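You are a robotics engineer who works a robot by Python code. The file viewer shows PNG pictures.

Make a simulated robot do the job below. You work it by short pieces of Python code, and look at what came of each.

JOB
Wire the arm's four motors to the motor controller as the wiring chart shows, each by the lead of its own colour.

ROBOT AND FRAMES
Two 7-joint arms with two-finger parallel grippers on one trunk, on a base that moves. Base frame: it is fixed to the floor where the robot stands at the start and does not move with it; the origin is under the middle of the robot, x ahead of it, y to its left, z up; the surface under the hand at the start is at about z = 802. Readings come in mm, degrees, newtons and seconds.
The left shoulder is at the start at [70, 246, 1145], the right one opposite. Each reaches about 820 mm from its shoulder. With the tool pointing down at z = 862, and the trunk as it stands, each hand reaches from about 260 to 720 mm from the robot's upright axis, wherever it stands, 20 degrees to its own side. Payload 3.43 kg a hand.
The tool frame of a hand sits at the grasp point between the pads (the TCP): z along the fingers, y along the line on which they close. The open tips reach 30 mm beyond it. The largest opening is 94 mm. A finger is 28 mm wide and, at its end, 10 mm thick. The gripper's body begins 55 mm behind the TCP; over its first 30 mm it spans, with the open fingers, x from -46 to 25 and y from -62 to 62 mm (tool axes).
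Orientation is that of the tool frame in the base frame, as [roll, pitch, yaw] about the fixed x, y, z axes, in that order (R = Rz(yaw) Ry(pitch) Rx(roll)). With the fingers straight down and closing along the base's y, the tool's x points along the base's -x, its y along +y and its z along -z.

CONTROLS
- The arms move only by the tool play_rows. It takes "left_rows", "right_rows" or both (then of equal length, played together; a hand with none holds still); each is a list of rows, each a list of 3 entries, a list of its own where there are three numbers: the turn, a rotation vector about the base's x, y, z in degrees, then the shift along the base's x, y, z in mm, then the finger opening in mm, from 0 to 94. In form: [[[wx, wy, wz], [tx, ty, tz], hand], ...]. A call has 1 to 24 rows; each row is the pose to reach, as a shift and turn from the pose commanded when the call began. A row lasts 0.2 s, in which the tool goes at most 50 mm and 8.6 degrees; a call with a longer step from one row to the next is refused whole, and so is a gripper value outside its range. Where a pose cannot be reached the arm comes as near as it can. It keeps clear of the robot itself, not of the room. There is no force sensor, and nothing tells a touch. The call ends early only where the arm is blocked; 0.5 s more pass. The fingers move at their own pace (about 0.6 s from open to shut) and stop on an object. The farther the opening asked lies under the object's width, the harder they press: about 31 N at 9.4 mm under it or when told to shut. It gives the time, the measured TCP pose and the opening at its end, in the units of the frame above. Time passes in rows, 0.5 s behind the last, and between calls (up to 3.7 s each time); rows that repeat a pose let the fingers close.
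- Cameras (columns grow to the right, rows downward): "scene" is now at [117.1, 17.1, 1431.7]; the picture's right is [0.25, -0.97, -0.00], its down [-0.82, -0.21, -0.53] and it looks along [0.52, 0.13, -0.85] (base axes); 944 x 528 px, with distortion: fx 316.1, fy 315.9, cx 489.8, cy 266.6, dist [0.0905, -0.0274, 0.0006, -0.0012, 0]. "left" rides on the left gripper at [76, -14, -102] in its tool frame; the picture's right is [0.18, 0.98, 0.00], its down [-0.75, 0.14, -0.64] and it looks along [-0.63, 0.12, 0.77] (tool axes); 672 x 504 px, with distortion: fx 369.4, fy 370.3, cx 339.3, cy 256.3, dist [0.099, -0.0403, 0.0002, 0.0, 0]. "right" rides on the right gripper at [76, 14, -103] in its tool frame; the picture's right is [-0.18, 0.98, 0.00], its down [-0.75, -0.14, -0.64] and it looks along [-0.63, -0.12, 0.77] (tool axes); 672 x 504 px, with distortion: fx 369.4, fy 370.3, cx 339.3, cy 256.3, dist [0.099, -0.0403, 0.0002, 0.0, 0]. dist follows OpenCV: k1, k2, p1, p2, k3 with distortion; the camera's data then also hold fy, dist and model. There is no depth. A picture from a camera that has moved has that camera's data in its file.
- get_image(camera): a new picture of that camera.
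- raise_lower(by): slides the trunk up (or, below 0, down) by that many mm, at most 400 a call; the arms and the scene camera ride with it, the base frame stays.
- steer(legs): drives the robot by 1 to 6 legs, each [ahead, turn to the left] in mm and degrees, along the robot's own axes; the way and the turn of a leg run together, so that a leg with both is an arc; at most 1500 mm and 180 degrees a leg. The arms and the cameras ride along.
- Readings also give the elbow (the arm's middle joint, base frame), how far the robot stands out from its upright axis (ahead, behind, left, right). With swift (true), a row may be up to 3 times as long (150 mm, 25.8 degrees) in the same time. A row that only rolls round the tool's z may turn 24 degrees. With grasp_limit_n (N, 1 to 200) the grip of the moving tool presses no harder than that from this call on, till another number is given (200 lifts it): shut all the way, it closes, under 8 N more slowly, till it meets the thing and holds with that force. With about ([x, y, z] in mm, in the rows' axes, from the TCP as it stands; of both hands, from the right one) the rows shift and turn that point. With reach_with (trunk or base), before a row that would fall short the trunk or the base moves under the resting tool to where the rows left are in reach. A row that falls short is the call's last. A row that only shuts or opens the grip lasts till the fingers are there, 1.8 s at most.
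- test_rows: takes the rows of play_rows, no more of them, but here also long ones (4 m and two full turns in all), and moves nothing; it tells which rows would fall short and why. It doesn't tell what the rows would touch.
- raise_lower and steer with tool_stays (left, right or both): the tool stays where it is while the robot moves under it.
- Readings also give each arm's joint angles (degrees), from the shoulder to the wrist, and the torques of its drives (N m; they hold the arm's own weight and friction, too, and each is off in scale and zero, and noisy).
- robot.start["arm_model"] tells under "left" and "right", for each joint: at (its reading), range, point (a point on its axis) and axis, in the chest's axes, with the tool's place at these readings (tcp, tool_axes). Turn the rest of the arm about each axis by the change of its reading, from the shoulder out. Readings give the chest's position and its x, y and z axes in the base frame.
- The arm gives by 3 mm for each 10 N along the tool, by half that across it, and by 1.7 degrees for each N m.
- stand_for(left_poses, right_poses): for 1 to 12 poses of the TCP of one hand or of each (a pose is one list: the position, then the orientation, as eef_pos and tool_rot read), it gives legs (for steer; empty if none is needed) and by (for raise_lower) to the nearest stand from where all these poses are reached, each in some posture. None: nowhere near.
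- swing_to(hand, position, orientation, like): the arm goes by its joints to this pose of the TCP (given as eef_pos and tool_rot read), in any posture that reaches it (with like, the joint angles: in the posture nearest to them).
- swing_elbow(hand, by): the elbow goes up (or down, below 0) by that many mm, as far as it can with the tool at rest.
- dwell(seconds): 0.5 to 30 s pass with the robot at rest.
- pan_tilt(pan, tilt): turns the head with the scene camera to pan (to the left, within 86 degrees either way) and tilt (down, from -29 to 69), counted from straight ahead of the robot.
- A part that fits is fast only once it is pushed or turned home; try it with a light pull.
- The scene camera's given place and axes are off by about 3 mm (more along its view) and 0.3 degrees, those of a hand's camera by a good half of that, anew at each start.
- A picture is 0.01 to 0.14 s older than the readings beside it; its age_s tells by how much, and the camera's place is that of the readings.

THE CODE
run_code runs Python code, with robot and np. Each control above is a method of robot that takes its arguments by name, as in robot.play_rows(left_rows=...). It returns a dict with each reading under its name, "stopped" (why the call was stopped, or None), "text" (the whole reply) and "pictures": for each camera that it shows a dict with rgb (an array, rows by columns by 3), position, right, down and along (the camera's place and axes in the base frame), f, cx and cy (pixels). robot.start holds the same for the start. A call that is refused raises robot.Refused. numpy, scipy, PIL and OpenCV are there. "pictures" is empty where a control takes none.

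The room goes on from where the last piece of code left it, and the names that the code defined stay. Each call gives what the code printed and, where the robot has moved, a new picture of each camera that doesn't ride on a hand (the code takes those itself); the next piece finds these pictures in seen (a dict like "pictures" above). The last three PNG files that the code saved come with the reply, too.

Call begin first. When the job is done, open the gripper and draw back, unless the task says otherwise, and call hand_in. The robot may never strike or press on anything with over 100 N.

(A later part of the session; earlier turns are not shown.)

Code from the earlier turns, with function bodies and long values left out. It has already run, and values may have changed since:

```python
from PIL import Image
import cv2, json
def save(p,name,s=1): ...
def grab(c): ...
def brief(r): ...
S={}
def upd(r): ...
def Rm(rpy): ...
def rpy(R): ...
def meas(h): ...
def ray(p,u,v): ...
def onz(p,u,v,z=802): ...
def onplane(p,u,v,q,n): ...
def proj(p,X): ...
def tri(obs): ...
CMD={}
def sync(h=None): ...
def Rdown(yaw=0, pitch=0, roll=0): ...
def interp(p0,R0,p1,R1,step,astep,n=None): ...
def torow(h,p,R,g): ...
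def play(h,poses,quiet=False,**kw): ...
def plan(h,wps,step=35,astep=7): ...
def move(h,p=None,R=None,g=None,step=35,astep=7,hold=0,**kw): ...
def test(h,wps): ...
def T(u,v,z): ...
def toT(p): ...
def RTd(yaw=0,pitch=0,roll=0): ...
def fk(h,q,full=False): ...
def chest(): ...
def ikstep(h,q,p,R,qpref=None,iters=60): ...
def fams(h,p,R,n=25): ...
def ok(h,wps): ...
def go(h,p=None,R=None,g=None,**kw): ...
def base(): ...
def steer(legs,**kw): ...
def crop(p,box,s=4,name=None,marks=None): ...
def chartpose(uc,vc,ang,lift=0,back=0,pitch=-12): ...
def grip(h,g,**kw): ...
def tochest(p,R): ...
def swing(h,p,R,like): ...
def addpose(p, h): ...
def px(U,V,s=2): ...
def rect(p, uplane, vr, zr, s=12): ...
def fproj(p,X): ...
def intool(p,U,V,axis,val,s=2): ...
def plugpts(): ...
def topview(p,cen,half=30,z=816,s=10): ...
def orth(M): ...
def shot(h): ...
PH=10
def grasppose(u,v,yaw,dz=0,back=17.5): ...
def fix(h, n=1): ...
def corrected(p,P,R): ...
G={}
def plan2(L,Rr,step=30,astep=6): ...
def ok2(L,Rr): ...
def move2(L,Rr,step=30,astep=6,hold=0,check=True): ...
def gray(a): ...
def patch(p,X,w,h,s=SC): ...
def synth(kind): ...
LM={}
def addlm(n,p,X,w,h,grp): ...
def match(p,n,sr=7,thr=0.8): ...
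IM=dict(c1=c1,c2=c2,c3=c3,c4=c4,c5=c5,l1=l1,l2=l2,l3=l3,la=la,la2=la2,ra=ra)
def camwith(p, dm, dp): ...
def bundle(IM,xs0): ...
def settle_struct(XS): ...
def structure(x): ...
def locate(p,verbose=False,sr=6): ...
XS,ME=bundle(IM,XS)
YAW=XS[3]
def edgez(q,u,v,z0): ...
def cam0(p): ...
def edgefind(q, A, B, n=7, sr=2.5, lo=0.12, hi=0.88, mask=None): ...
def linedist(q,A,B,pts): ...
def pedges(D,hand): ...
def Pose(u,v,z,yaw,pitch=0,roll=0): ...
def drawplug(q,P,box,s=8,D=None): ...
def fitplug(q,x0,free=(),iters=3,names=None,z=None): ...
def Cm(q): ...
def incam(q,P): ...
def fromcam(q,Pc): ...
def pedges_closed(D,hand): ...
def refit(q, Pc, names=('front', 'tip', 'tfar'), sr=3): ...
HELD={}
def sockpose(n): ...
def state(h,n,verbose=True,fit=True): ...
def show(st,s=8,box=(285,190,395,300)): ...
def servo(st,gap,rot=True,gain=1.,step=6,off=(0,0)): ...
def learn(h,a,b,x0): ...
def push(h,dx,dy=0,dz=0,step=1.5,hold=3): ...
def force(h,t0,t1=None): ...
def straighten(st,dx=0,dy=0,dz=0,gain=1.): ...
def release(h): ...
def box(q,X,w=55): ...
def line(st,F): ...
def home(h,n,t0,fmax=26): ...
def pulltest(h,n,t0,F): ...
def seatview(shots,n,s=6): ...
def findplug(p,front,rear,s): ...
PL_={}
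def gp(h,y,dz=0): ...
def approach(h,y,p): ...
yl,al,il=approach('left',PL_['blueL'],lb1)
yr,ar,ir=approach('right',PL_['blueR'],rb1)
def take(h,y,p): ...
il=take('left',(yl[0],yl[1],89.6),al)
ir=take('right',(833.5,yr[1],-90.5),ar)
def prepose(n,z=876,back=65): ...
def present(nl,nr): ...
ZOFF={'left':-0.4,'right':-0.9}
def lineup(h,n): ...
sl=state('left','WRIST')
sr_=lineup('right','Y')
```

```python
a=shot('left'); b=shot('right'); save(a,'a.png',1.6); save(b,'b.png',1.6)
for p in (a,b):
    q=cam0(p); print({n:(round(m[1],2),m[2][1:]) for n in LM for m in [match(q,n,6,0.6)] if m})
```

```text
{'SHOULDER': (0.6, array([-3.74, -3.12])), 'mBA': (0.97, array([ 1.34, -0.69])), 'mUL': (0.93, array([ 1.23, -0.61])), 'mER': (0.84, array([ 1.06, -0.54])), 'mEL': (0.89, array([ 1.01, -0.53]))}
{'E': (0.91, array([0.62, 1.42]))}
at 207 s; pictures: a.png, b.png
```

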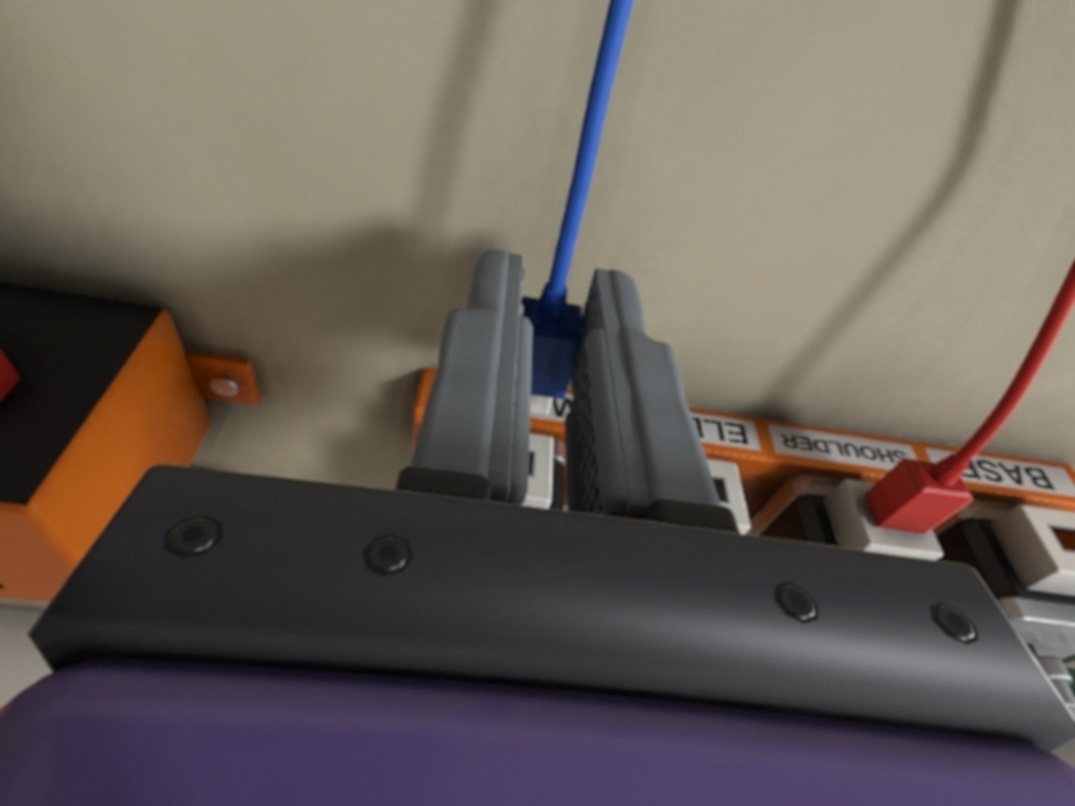

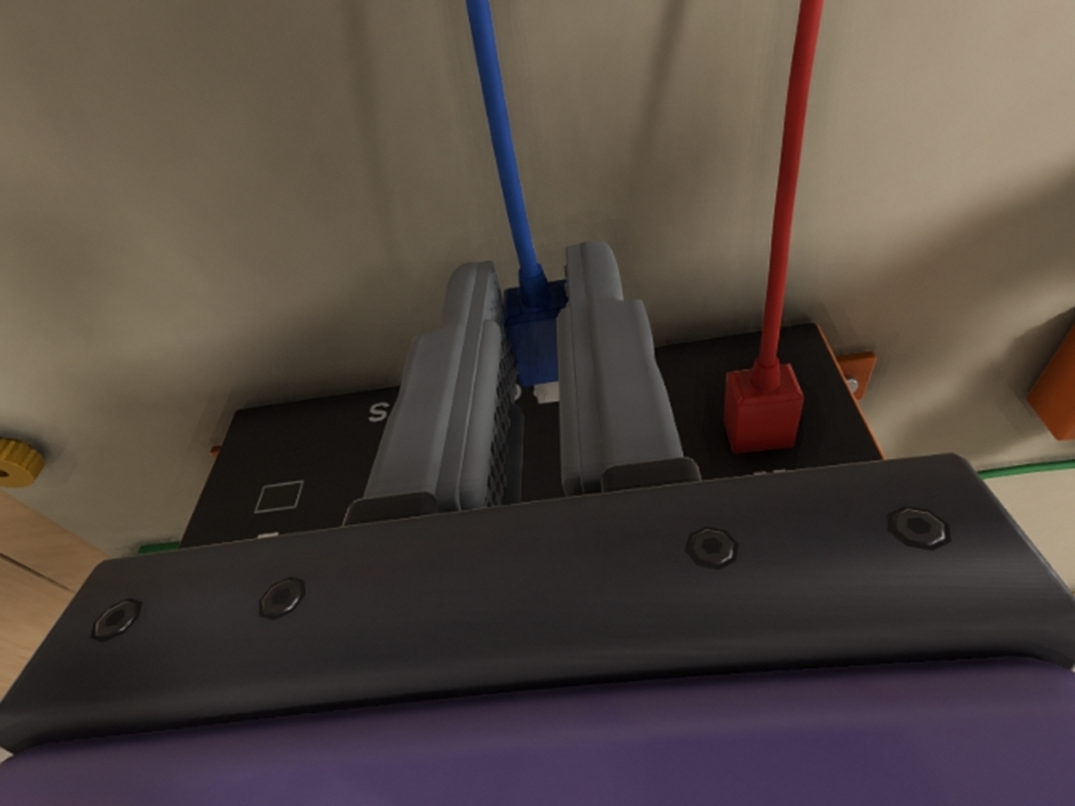

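```python
def faceu(kind,v):
    if kind=='c': return XS[0]-(v-XS[1])*np.tan(np.radians(YAW))
    return XS[5]+(XS[10] if kind=='l' else 0)-(v-XS[6])*np.tan(np.radians(YAW))
Q={k:locate(p) for k,p in IM.items()}
def add2(n,k,kind,v,z,w,h): addlm(n,Q[k],[faceu(kind,v),v,z],w,h,'x')
add2('cBL','c3','c',-12,806,12,12); add2('cBR','c3','c',-225,806,12,12)
add2('tS','c1','c',-169.5,816.7,9,13); add2('tM','c1','c',-70.5,816.7,11,13)
add2('lEf','c2','c',-197,866,11,9); add2('lXf','c3','c',-40.5,866,12,9)
add2('g1','l3','l',278,813.5,14,19); add2('g2','l2','l',212,813.5,16,19); add2('g3','c4','l',146,813.5,16,19); add2('g4','c4','l',83,813.5,12,19); add2('g0','l2','l',339,813.5,10,19)
ims=[cv2.resize(LM[n]['t'],(200,200)) for n in ['cBL','cBR','tS','tM','lEf','lXf','g0','g1','g2','g3','g4']]
Image.fromarray(np.clip(np.hstack(ims),0,255).astype(np.uint8)).save('a.png')
_locate=locate
def locate(p,verbose=False,sr=6):
    q=_locate(p,verbose,sr); q['hand']=p['hand']
    if verbose: print('   ',list(p['obs']))
    return q
def match(p,n,sr=7,thr=0.8,_m=match):
    if n in USED: return None
    return _m(p,n,sr,thr-0.04)
USED={'X','SHOULDER'}
for p in (a,b): locate(p,True)
```

```text
4 lms; dp [-0.48 -0.59  1.3  -0.2  -0.02 -0.09] sd [0.37 0.27 0.4 ] max res px 0.25
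    ['mBA', 'mUL', 'mEL', 'cBL']
4 lms; dp [-0.5   0.63  0.04  0.01  0.21 -0.16] sd [0.34 0.4  0.37] max res px 0.20
    ['E', 'cBL', 'cBR', 'tS']
at 207 s; pictures: none, as the robot has not moved
```

```python
sr_=lineup('right','Y')
Image.fromarray(show(sr_,7)).save('a.png'); save(sr_['p'],'b.png',1.3)
```

```text
4 lms; dp [-0.5   0.62  0.04  0.01  0.2  -0.16] sd [0.34 0.4  0.36] max res px 0.21
    ['E', 'cBL', 'cBR', 'tS']
right Y tip [-29.44  -3.96  -2.11] front [-40.64  -3.93  -1.95] rot [-0.2   0.79 -0.13] slip [-0.02 -0.47]
9 lms; dp [-0.61  0.17 -0.2  -0.   -0.04  0.04] sd [0.15 0.21 0.16] max res px 0.44
    ['E', 'tTS', 'lX', 'lE', 'cBL', 'cBR', 'tS', 'lEf', 'lXf']
right Y tip [-10.3   1.   -1.7] front [-21.5    0.99  -1.78] rot [ 0.29 -0.41  0.03] slip [-0.03 -0.16]
9 lms; dp [-0.37 -0.38 -1.14 -0.06 -0.01 -0.01] sd [0.15 0.21 0.15] max res px 0.54
    ['E', 'tTS', 'lX', 'lE', 'cBL', 'cBR', 'tS', 'lEf', 'lXf']
right Y tip [-3.19 -0.11 -0.45] front [-14.39  -0.11  -0.43] rot [-0.38  0.11  0.02] slip [-0.04 -0.18]
at 209 s; pictures: scene, a.png, b.png
```

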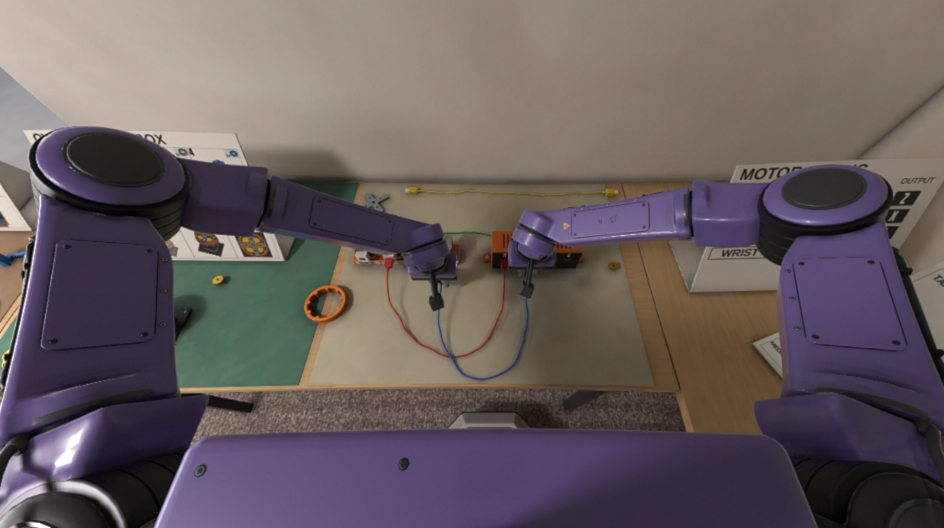

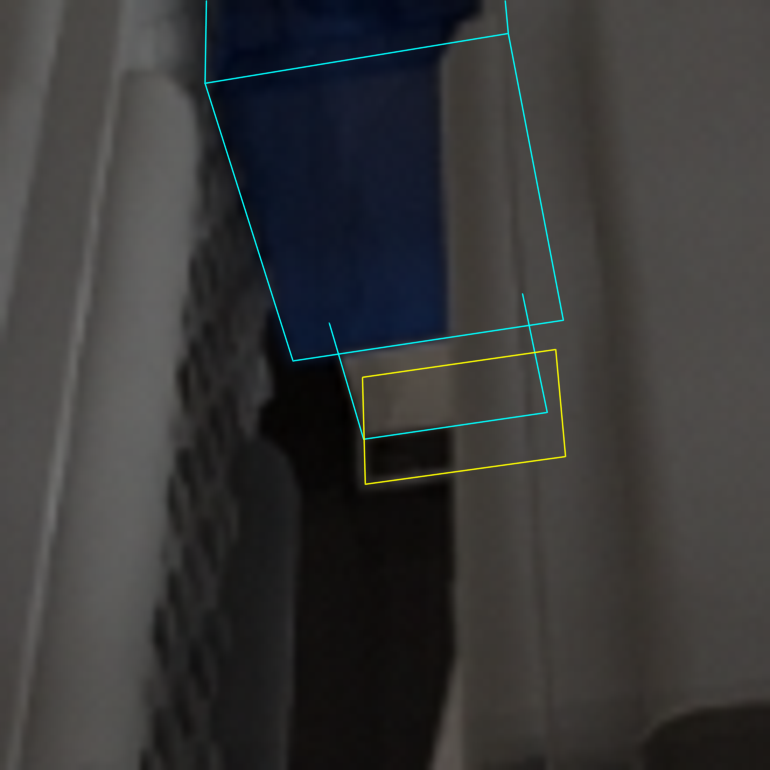

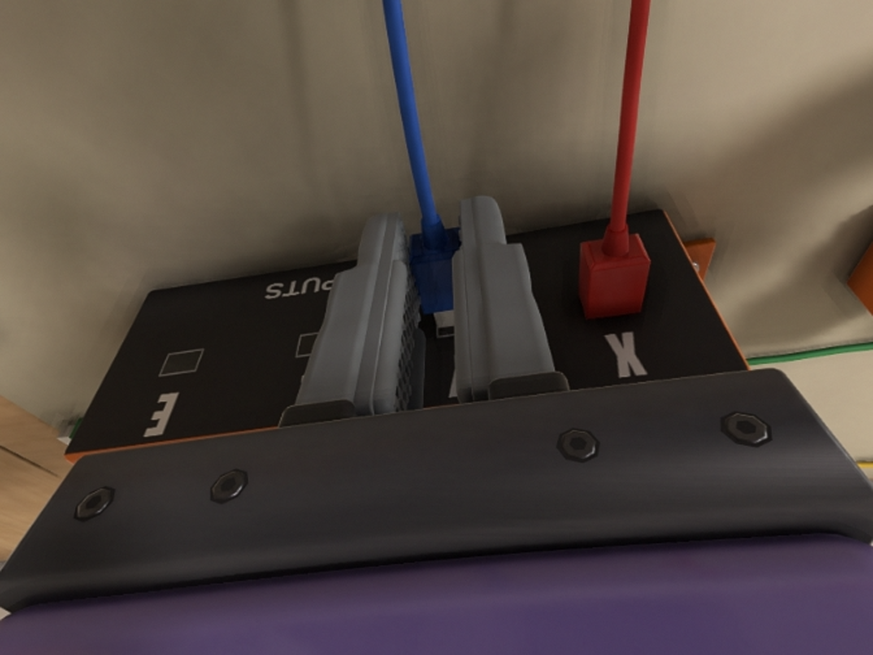

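```python
def insert(h,n,st,dz=0):
    t0=S[h+'_joint torques']
    push(h,-st['tip'][0]+4.5,0,dz); st=state(h,n,False,fit=False); F=force(h,t0); line(st,F)
    push(h,3.5); st=state(h,n,False,fit=False); F=force(h,t0); line(st,F)
    if st['tip'][0]<3: print('NOT entering'); return st,F,t0,False
    st,F=home(h,n,t0); return st,F,t0,st['o'][0]>-1.3
sr_,F,t0,good=insert('right','Y',sr_,-0.3); print(good)
Image.fromarray(show(sr_,7)).save('a.png')
```

```text
front [-8.32  0.45 -0.83] rot [-0.44  0.28 -0.14] slip [0. 0.] F [ 3.37  1.16 -0.37]
  front [-5.73  0.42 -0.87] rot [-0.44  0.42 -0.01] slip [0. 0.] F [ 4.64 -0.19  1.21]
  front [-4.74  0.38 -0.76] rot [-0.4   0.7   0.05] slip [0. 0.] F [ 9.34  0.47 -0.55]
  front [-3.68  0.38 -0.75] rot [-0.41  0.91 -0.03] slip [0. 0.] F [12.21  0.68 -1.57]
  front [ 0.17  0.31 -0.83] rot [-0.39  0.86  0.11] slip [0. 0.] F [11.68  0.7  -1.22]
  front [ 0.23  0.33 -0.84] rot [-0.45  1.06  0.08] slip [0. 0.] F [17.11  2.17 -3.87]
True
at 217 s; pictures: scene, a.png
```

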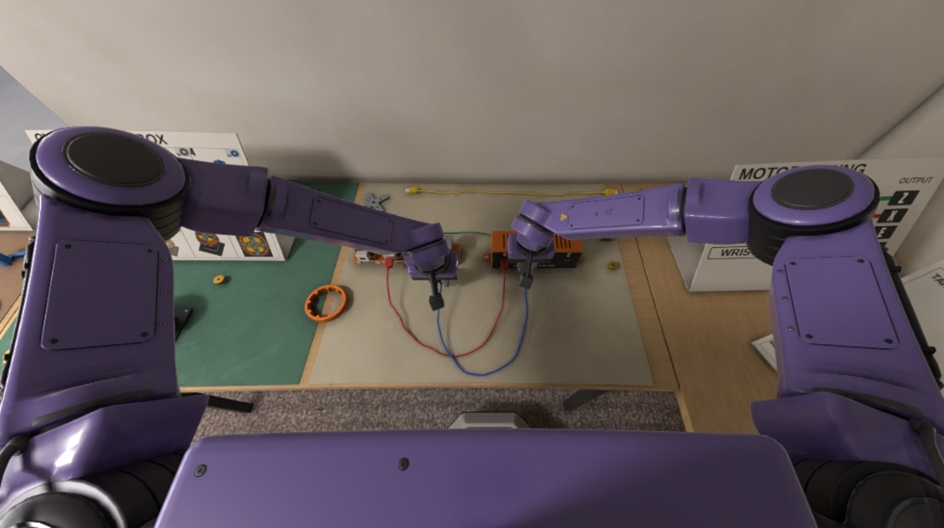

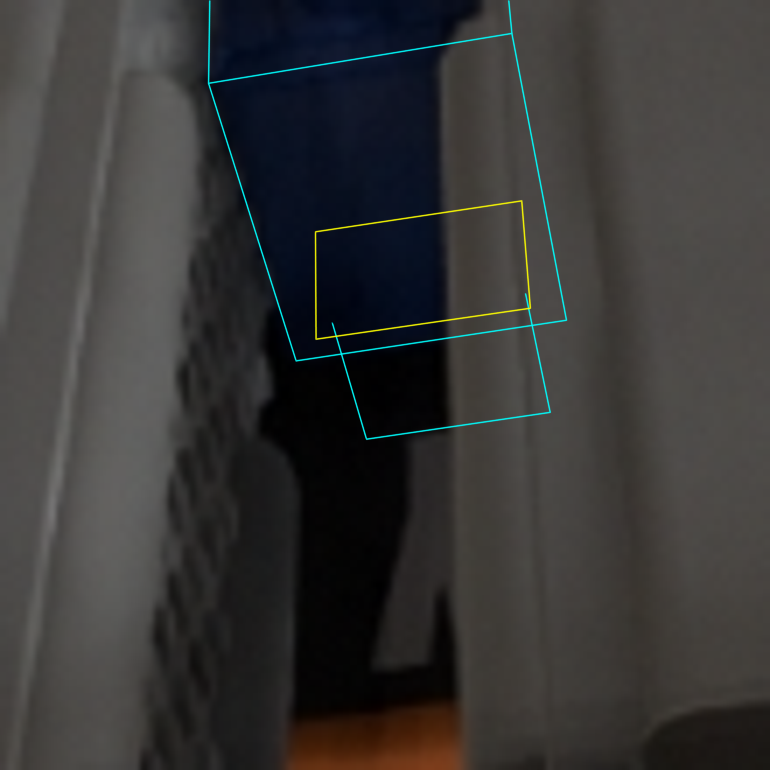

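```python
pulltest('right','Y',t0,F); USED.add('Y')
x=release('right'); im1=seatview(x[1:],'Y',7)
sl=lineup('left','WRIST')
Image.fromarray(np.hstack([im1,show(sl,7)])).save('a.png')
```

```text
front [ 0.29  0.32 -0.97] rot [-0.31 -0.23  0.04] slip [0. 0.] F [-6.27 -2.52  3.94]
4 lms; dp [-0.92 -0.02  1.03 -0.17  0.01 -0.1 ] sd [0.37 0.26 0.4 ] max res px 0.20
    ['mBA', 'mUL', 'mEL', 'cBL']
left WRIST tip [-28.89  -0.37   0.64] front [-40.09  -0.37   0.7 ] rot [-0.23  0.31 -0.02] slip [0.26 0.25]
4 lms; dp [-0.16 -1.36 -0.27  0.02  0.03 -0.05] sd [0.26 0.27 0.25] max res px 0.34
    ['ELBOW', 'mUL', 'mEL', 'cBL']
left WRIST tip [-9.69 -0.11 -0.03] front [-20.89  -0.12  -0.05] rot [ 0.52 -0.08  0.02] slip [0.02 0.19]
5 lms; dp [-0.28 -1.14 -0.45  0.    0.01 -0.15] sd [0.25 0.23 0.23] max res px 0.25
    ['ELBOW', 'mUL', 'mEL', 'mBO', 'cBL']
left WRIST tip [-3.16 -0.21 -0.57] front [-14.36  -0.21  -0.59] rot [-0.04 -0.12 -0.03] slip [0.02 0.14]
at 225 s; pictures: scene, a.png
```

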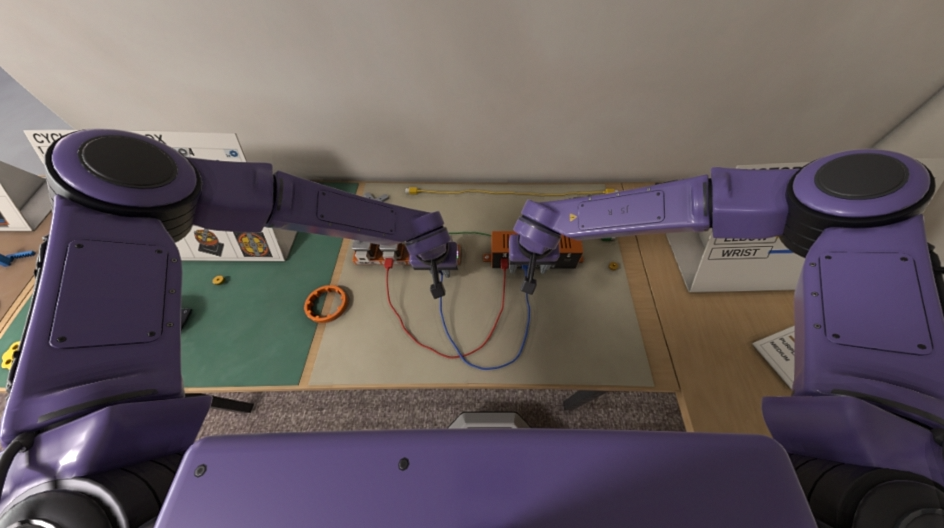

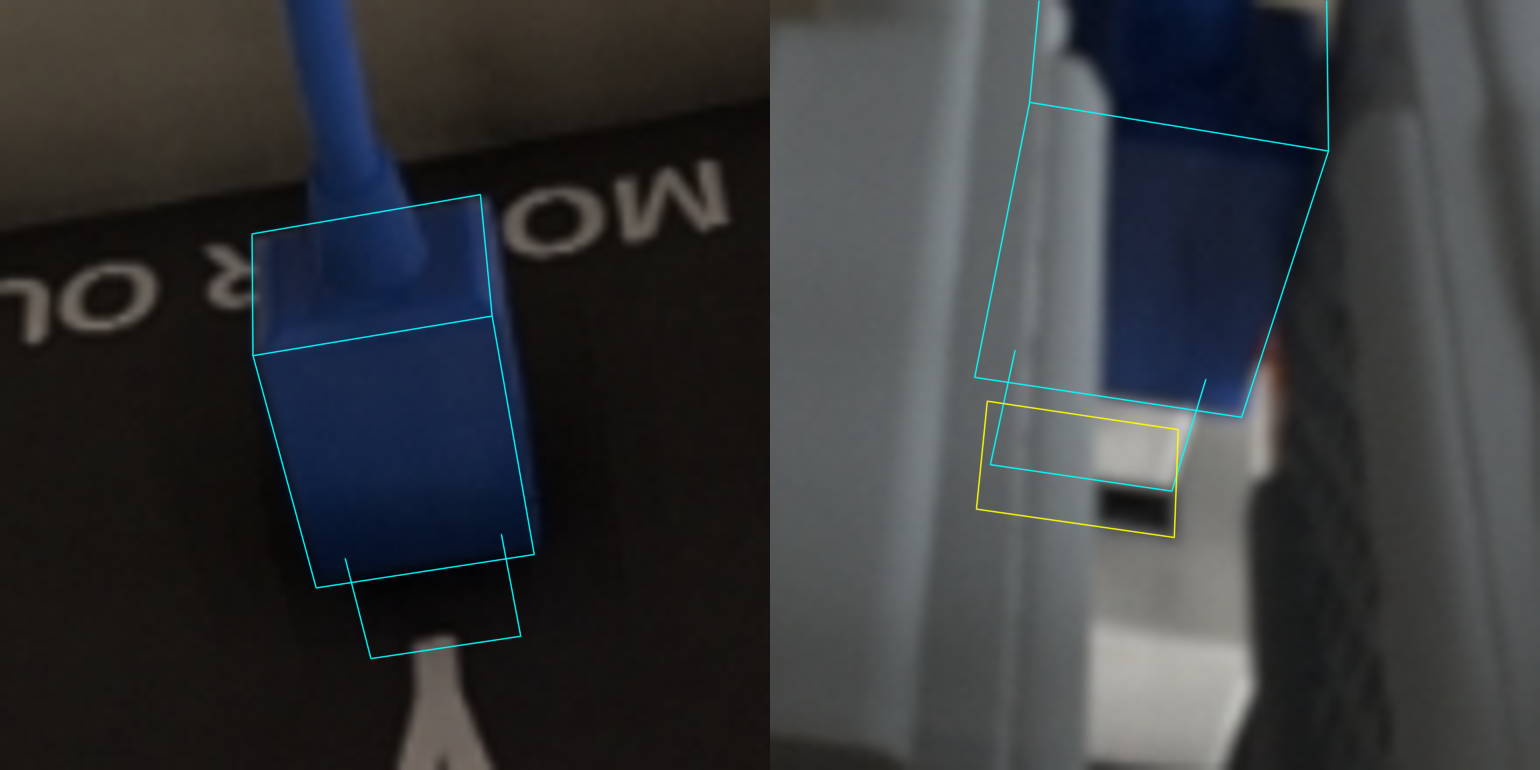

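```python
def pulltest(h,n,t0,F):
    push(h,-(F[0]*0.47+2),step=2.5); st=state(h,n,False,fit=False); F=force(h,t0); line(st,F)
    if F[0]>-1.5: push(h,-2); st=state(h,n,False,fit=False); F=force(h,t0); line(st,F)
    push(h,1.5,hold=1); return st
def finish(h,n,st,dz=0):
    st,F,t0,good=insert(h,n,st,dz)
    if not good: print('not home'); return show(st,7),False
    st2=pulltest(h,n,t0,F)
    if st2['o'][0]<st['o'][0]-.6: print('came back out'); return show(st2,7),False
    USED.add(n); x=release(h); return seatview(x[1:],n,7),True
im,good=finish('left','WRIST',sl); print(good); Image.fromarray(im).save('a.png')
```

```text
front [-9.24 -0.4  -0.02] rot [-0.03  0.05 -0.03] slip [0. 0.] F [3.05 0.01 0.4 ]
  front [-7.06 -0.41  0.03] rot [-0.    0.19 -0.02] slip [0. 0.] F [ 6.55 -0.01 -0.96]
  front [-6.05 -0.36  0.03] rot [0.02 0.25 0.05] slip [0. 0.] F [ 8.14 -0.92 -1.1 ]
  front [-2.54 -0.32  0.04] rot [-0.05  0.22 -0.04] slip [0. 0.] F [ 9.99 -1.04 -3.57]
  front [-1.02 -0.28  0.03] rot [-0.03  0.49 -0.12] slip [0. 0.] F [12.06  0.09 -2.35]
  front [-0.97 -0.28  0.13] rot [ 0.02  0.9  -0.15] slip [0. 0.] F [18.47 -0.71 -1.96]
  front [-1.   -0.27 -0.03] rot [-0.06 -0.23 -0.06] slip [0. 0.] F [-4.29 -0.49  2.61]
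True
at 238 s; pictures: scene, a.png
```

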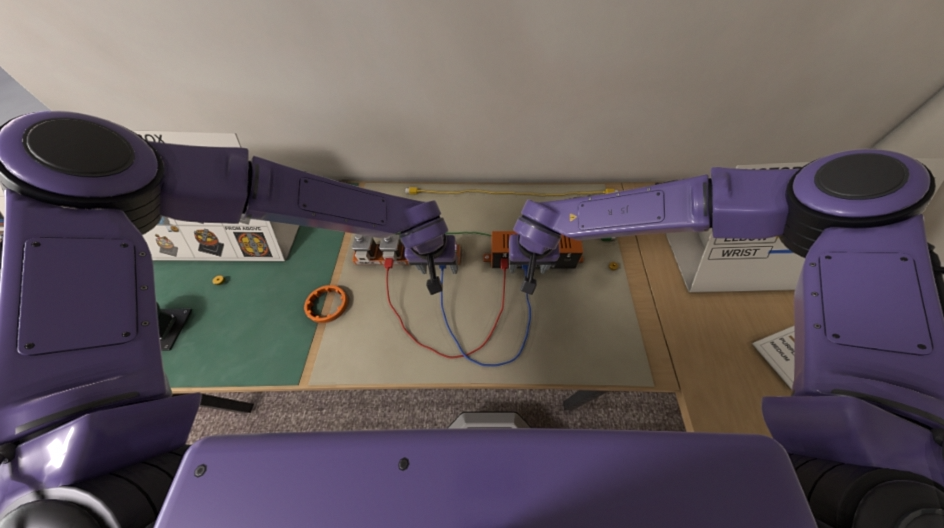

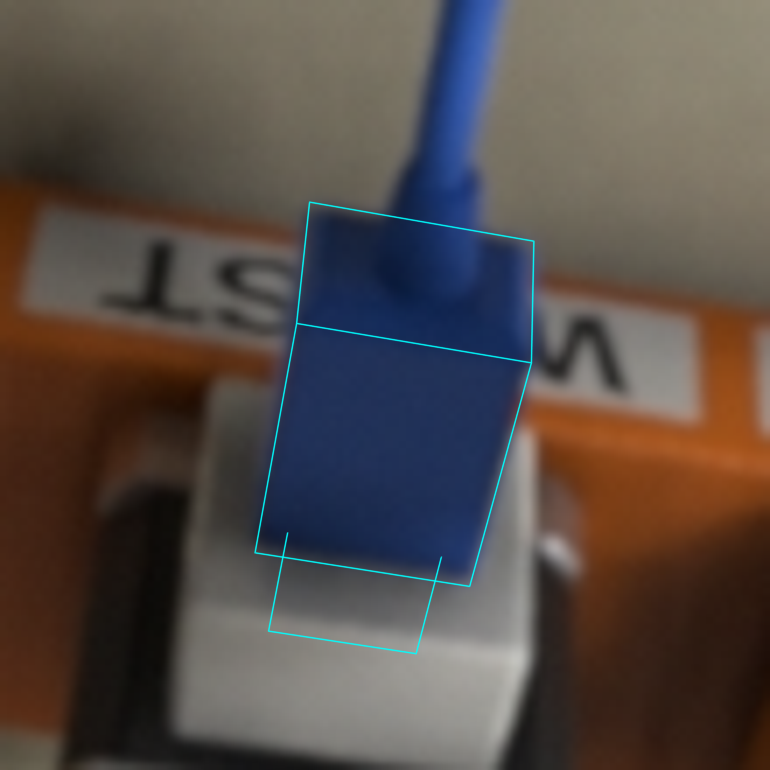

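```python
move2([(T(580,130,980),None),(T(590,250,1020),RTd(45,PH))],[(T(580,-100,980),None),(T(590,-280,1020),RTd(-45,PH))])
steer([[165,0]])
move2([(T(755,250,1000),RTd(90,PH),40),(T(755,250,900),None)],[(T(734,-308,1000),RTd(-90,PH),40),(T(734,-308,900),None)],hold=3)
lg1=shot('left'); rg1=shot('right'); save(lg1,'a.png',1.5); save(rg1,'b.png',1.5); print(toT(S['left_elbow']),toT(S['right_elbow']))
```

```text
left [ 592.37  249.54 1017.8 ] 59.7 [129.5, 47.0, 38.4, 115.0, 75.0, 74.9, -98.9]
right [ 592.71 -281.49 1017.9 ] 60.0 [117.0, 58.9, 53.5, 114.5, 61.1, 88.2, -108.0]
base (array([278.92,   0.5 ]), -0.20000000000000107) None
left [758.34 250.96 898.  ] 40.1 [109.2, 39.0, 40.5, 102.2, 73.4, 70.2, -52.2]
right [ 735.99 -307.53  897.2 ] 39.8 [100.8, 56.7, 52.1, 107.4, 57.0, 81.0, -60.9]
[ 579.86  413.93 1289.7 ] [ 522.75 -477.68 1252.7 ]
at 245 s; pictures: scene, a.png, b.png
```

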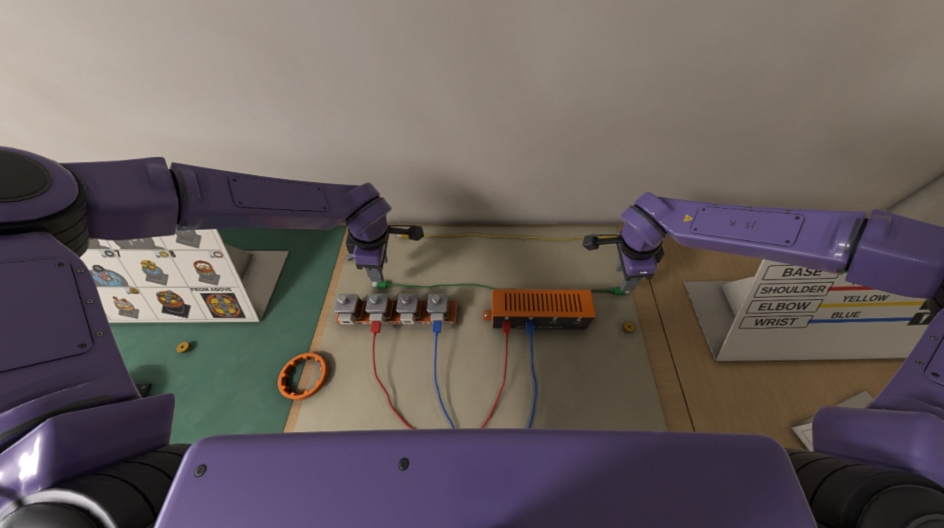

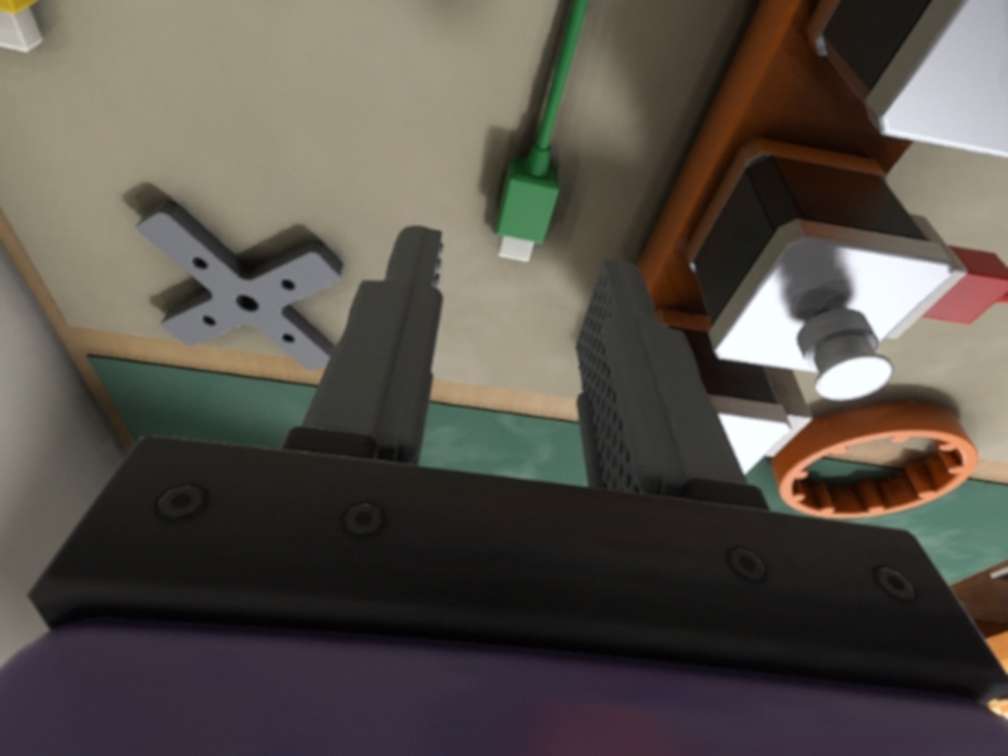

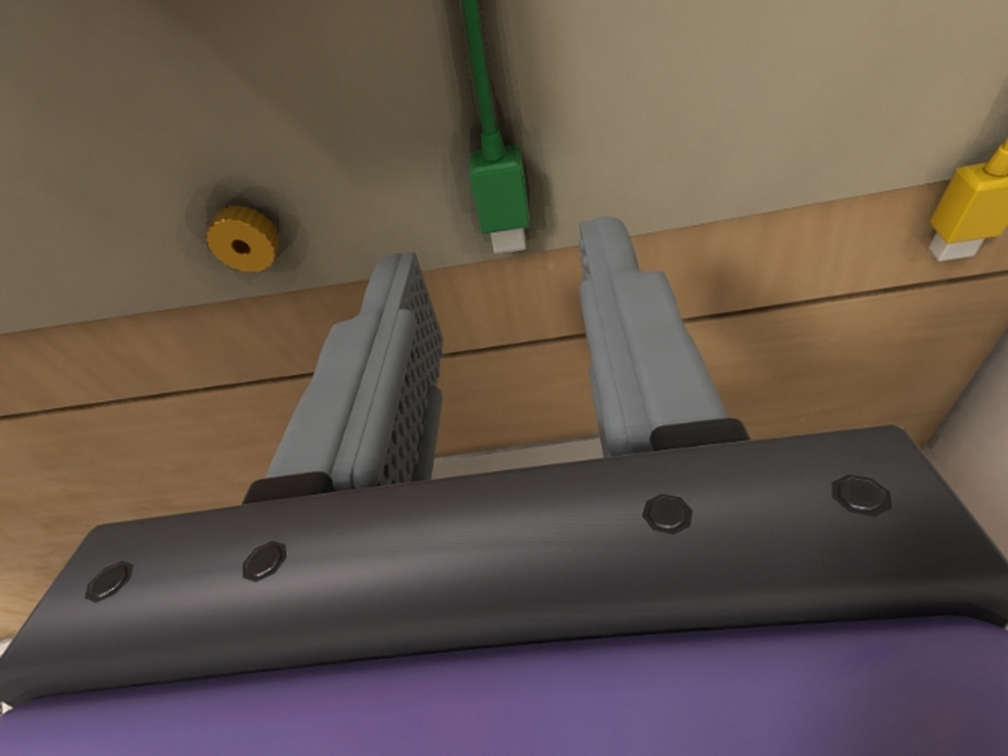

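```python
PL_['greenL']=findplug(lg1,(521,238),(532,180),1.5); PL_['greenR']=findplug(rg1,(506,230),(496,169),1.5)
q=cam0(lg1)
for uv in [(718,356),(800,235),(952,265)]: print('motor top corner',toT(onplane(q,*px(*uv,1.5),T(0,245+(21 if uv[0]==718 else -21),0),T(0,1,0))))
print('pulley',toT(onplane(q,*px(854,377,1.5),T(0,245,0),T(0,1,0))))
```

```text
first [752.9  271.94] 92.3 fit [753.23 272.19  88.12] rms 0.24
first [ 733.56 -329.31] -92.5 fit [ 733.5  -329.14  -92.69] rms 0.57
motor top corner [692.32 266.   867.39]
motor top corner [691.9  224.   865.28]
motor top corner [653.15 224.   867.61]
pulley [672.62 245.   890.05]
at 245 s; pictures: none, as the robot has not moved
```

```python
yl,al,il=approach('left',(*PL_['greenL'][:2],89.5),lg1); yr,ar,ir=approach('right',(*PL_['greenR'][:2],-90.7),rg1)
top=np.hstack([il,ir])
assert np.abs(yl[:2]-PL_['greenL'][:2]).max()<3 and np.abs(yr[:2]-PL_['greenR'][:2]).max()<3
il=take('left',(yl[0],yl[1],89.5),al); ir=take('right',(yr[0],yr[1],-90.7),ar)
Image.fromarray(top).resize((1050,675)).save('a.png'); Image.fromarray(np.hstack([il,ir])).save('b.png')
```

```text
left [752.97 272.9   87.59] rms 0.42 tcp [753.77 249.04 846.08]
right [ 732.82 -329.52  -91.66] rms 0.74 tcp [ 733.98 -305.74  848.7 ]
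left tcp [753.72 250.25 836.67] [753.77 250.66 835.72] grip 16.0
left on table [752.53 272.13  87.93  11.33] rms 0.40 cam z 922.9
  shift at closing [ 0.67 -0.33] rms 0.19
  axis in tool [-0.98 -0.    0.17] origin in tool [-17.42   1.19  30.38]
right tcp [ 734.68 -307.77  837.05] [ 735.14 -307.29  836.  ] grip 15.6
right on table [ 733.21 -330.41  -90.79   12.01] rms 0.53 cam z 924.0
  shift at closing [1.13 0.91] rms 0.08
  axis in tool [-0.99 -0.    0.17] origin in tool [-19.37  -0.83  30.75]
at 254 s; pictures: scene, a.png, b.png
```

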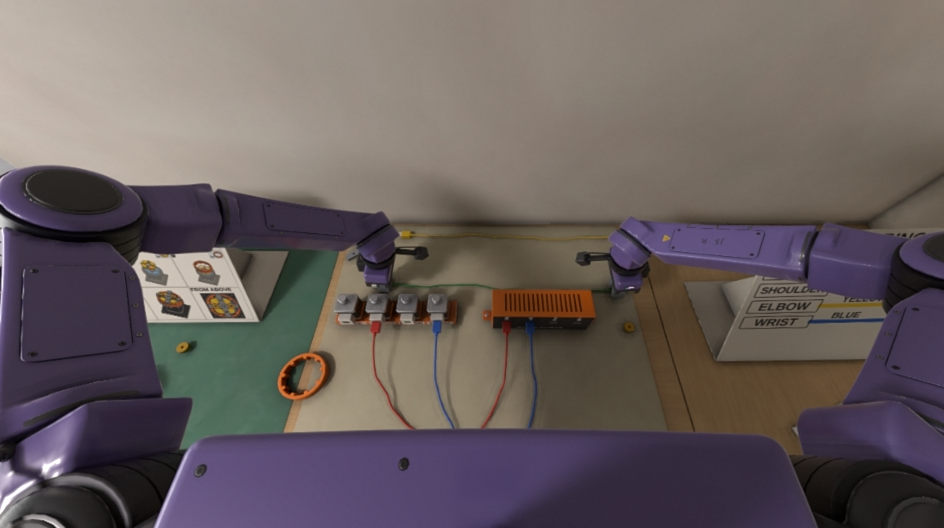

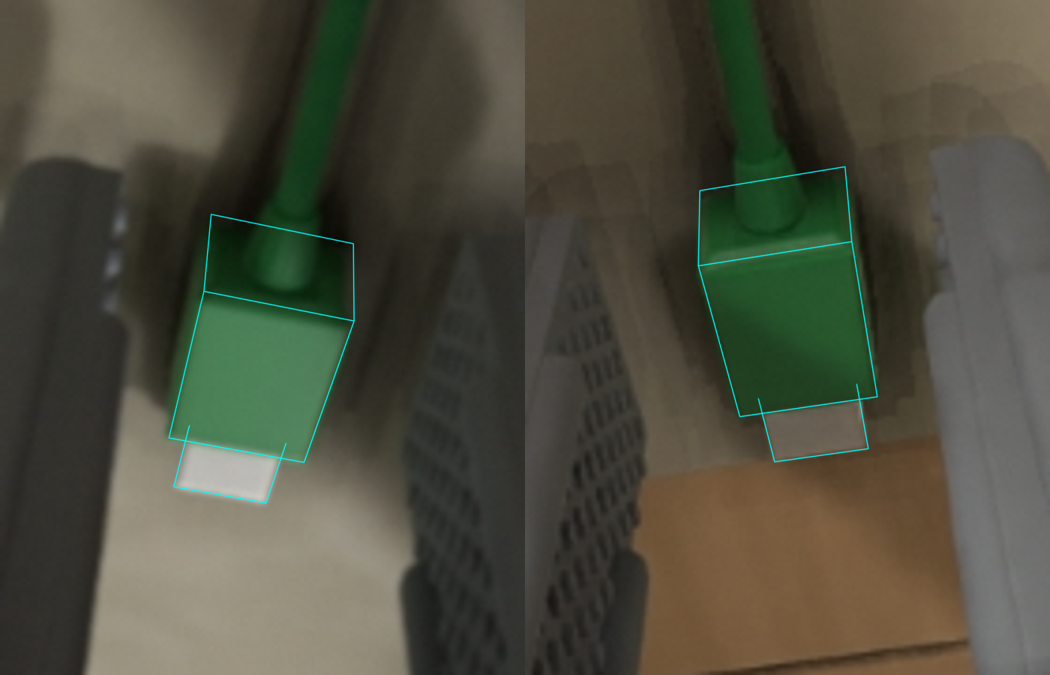

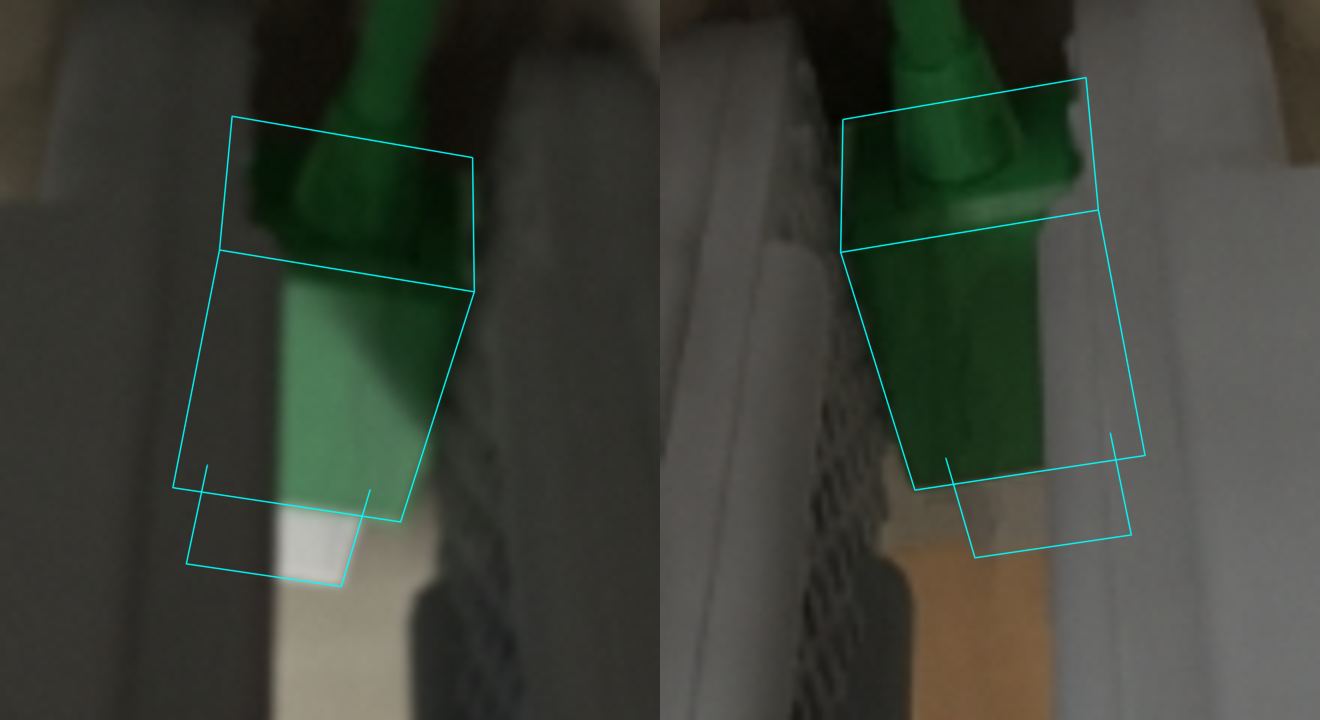

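```python
move2([(T(755,240,900),None),(T(750,250,1060),RTd(80,PH))],[(T(737,-296,900),None),(T(745,-270,1060),RTd(-80,PH))],step=20)
steer([[-168,0]])
move2([(T(530,280,1060),RTd(50,PH))],[(T(530,-200,1060),RTd(-50,PH))],step=22)
present('BASE','Z')
a=shot('left'); b=shot('right'); Image.fromarray(np.hstack([a['rgb'],b['rgb']])).save('a.png')
for p in (a,b): locate(p,True)
```

```text
left [ 752.98  248.57 1057.6 ] 16.0 [132.9, 44.7, 41.2, 111.3, 80.5, 86.8, -73.7]
right [ 747.46 -269.09 1059.3 ] 15.6 [121.9, 55.3, 55.4, 112.9, 65.5, 99.8, -78.8]
base (array([109.49,  -0.32]), 0.29999999999999893) None
left [ 531.69  279.57 1057.9 ] 16.0 [145.7, 58.2, 31.2, 127.0, 72.6, 84.9, -100.1]
right [ 532.12 -200.54 1059.6 ] 15.6 [123.5, 51.9, 57.4, 125.5, 66.1, 94.9, -90.7]
left [574.27 313.45 876.6 ] 16.0 [115.5, 54.4, 28.8, 110.2, 67.9, 48.6, -138.2]
right [ 570.25 -143.08  876.2 ] 15.6 [98.1, 36.3, 52.1, 109.3, 55.9, 63.9, -117.8]
6 lms; dp [ 0.36 -1.44 -0.3   0.03  0.03 -0.07] sd [0.32 0.33 0.33] max res px 0.23
    ['ELBOW', 'mSH', 'mEL', 'mBO', 'mOW', 'g2']
2 lms; dp [ 0.48 -0.24 -0.6   0.04  0.01 -0.05] sd [0.38 0.57 0.39] max res px 0.01
    ['cBR', 'tM']
at 266 s; pictures: scene, a.png
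```

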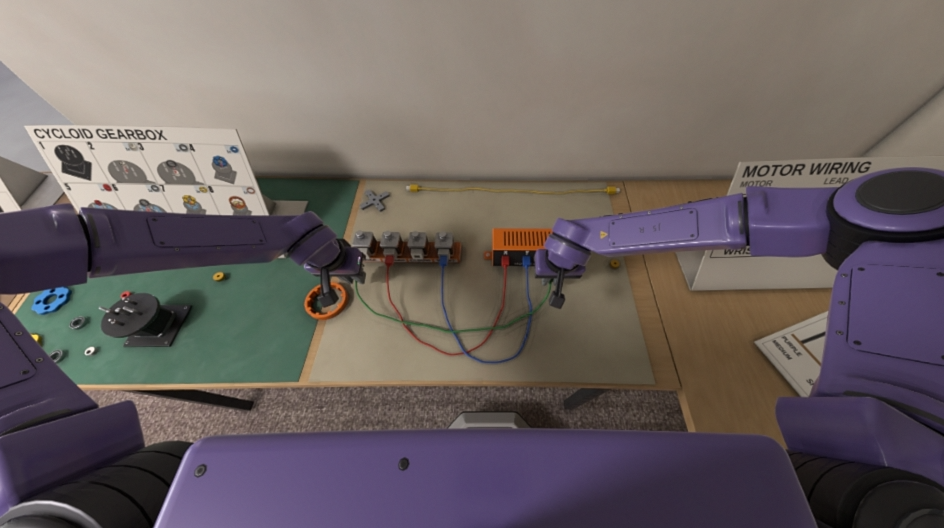

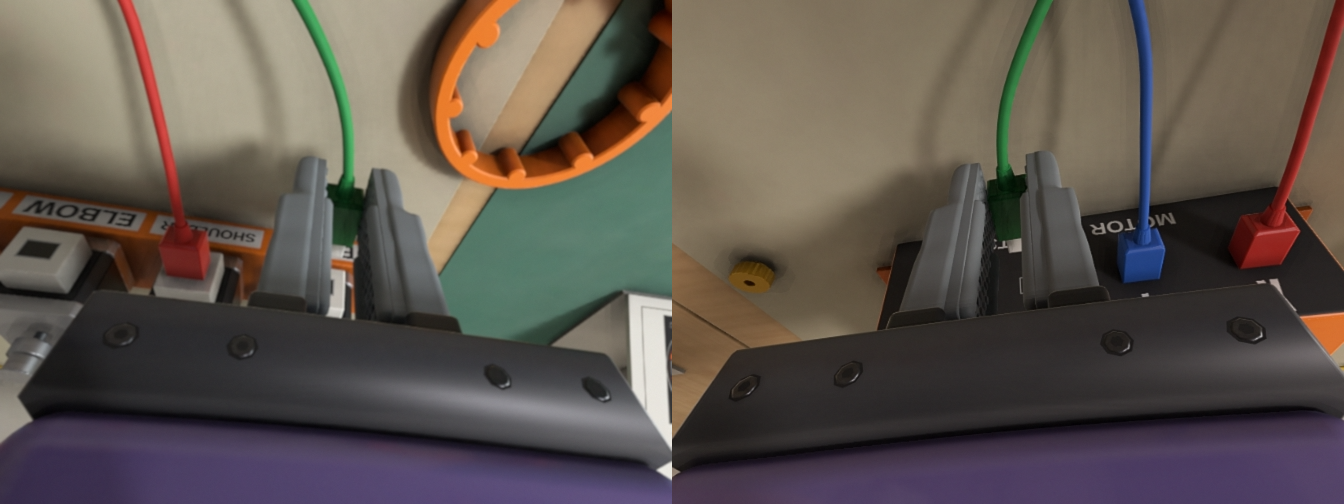

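```python
sr_=lineup('right','Z'); HELD['right']=incam(sr_['q'],sr_['P'])
sl=lineup('left','BASE'); sr_=state('right','Z')
Image.fromarray(np.hstack([show(sl,7),show(sr_,7)])).save('a.png')
```

```text
2 lms; dp [ 0.48 -0.24 -0.6   0.04  0.01 -0.05] sd [0.38 0.57 0.39] max res px 0.01
    ['cBR', 'tM']
right Z tip [-30.32  -1.17  -0.97] front [-41.52  -1.18  -0.96] rot [-0.24  0.03  0.03] slip [-0.03 -0.35]
5 lms; dp [-1.63 -0.3  -0.68  0.02 -0.11  0.04] sd [0.24 0.22 0.23] max res px 0.12
    ['lY', 'lX', 'cBR', 'tM', 'lXf']
right Z tip [-8.97  0.4  -1.37] front [-20.17   0.38  -1.38] rot [ 0.23 -0.04  0.08] slip [ 0.1  -0.06]
5 lms; dp [-0.49  0.1  -0.72 -0.03 -0.04 -0.  ] sd [0.23 0.21 0.21] max res px 0.11
    ['lY', 'lX', 'cBR', 'tM', 'lXf']
right Z tip [-4.46  0.44 -0.42] front [-15.66   0.43  -0.42] rot [0.23 0.01 0.06] slip [-0.01 -0.05]
6 lms; dp [ 0.29 -1.43 -0.37  0.04  0.02 -0.06] sd [0.33 0.33 0.33] max res px 0.23
    ['ELBOW', 'mSH', 'mEL', 'mBO', 'mOW', 'g2']
left BASE tip [-30.51   0.2    0.24] front [-41.71   0.21   0.27] rot [ 0.19  0.16 -0.07] slip [-0.09  0.28]
4 lms; dp [-0.18 -0.49 -0.18 -0.03  0.01 -0.09] sd [0.45 0.44 0.45] max res px 0.10
    ['mSH', 'mEL', 'mBO', 'g2']
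left BASE tip [-7.91 -0.2  -1.55] front [-19.11  -0.18  -1.6 ] rot [ 0.05 -0.25 -0.11] slip [0.09 0.35]
4 lms; dp [ 0.14 -0.59 -0.01 -0.06 -0.   -0.13] sd [0.46 0.46 0.45] max res px 0.24
    ['mSH', 'mEL', 'mBO', 'g2']
left BASE tip [-3.72 -0.35  0.09] front [-14.92  -0.34   0.14] rot [ 0.08  0.28 -0.06] slip [0.1  0.21]
5 lms; dp [-0.42  0.08 -0.74 -0.03 -0.05  0.01] sd [0.23 0.21 0.21] max res px 0.11
    ['lY', 'lX', 'cBR', 'tM', 'lXf']
right Z tip [-4.48  0.49 -0.38] front [-15.68   0.47  -0.37] rot [0.23 0.01 0.08] slip [0.   0.03]
at 271 s; pictures: scene, a.png
```

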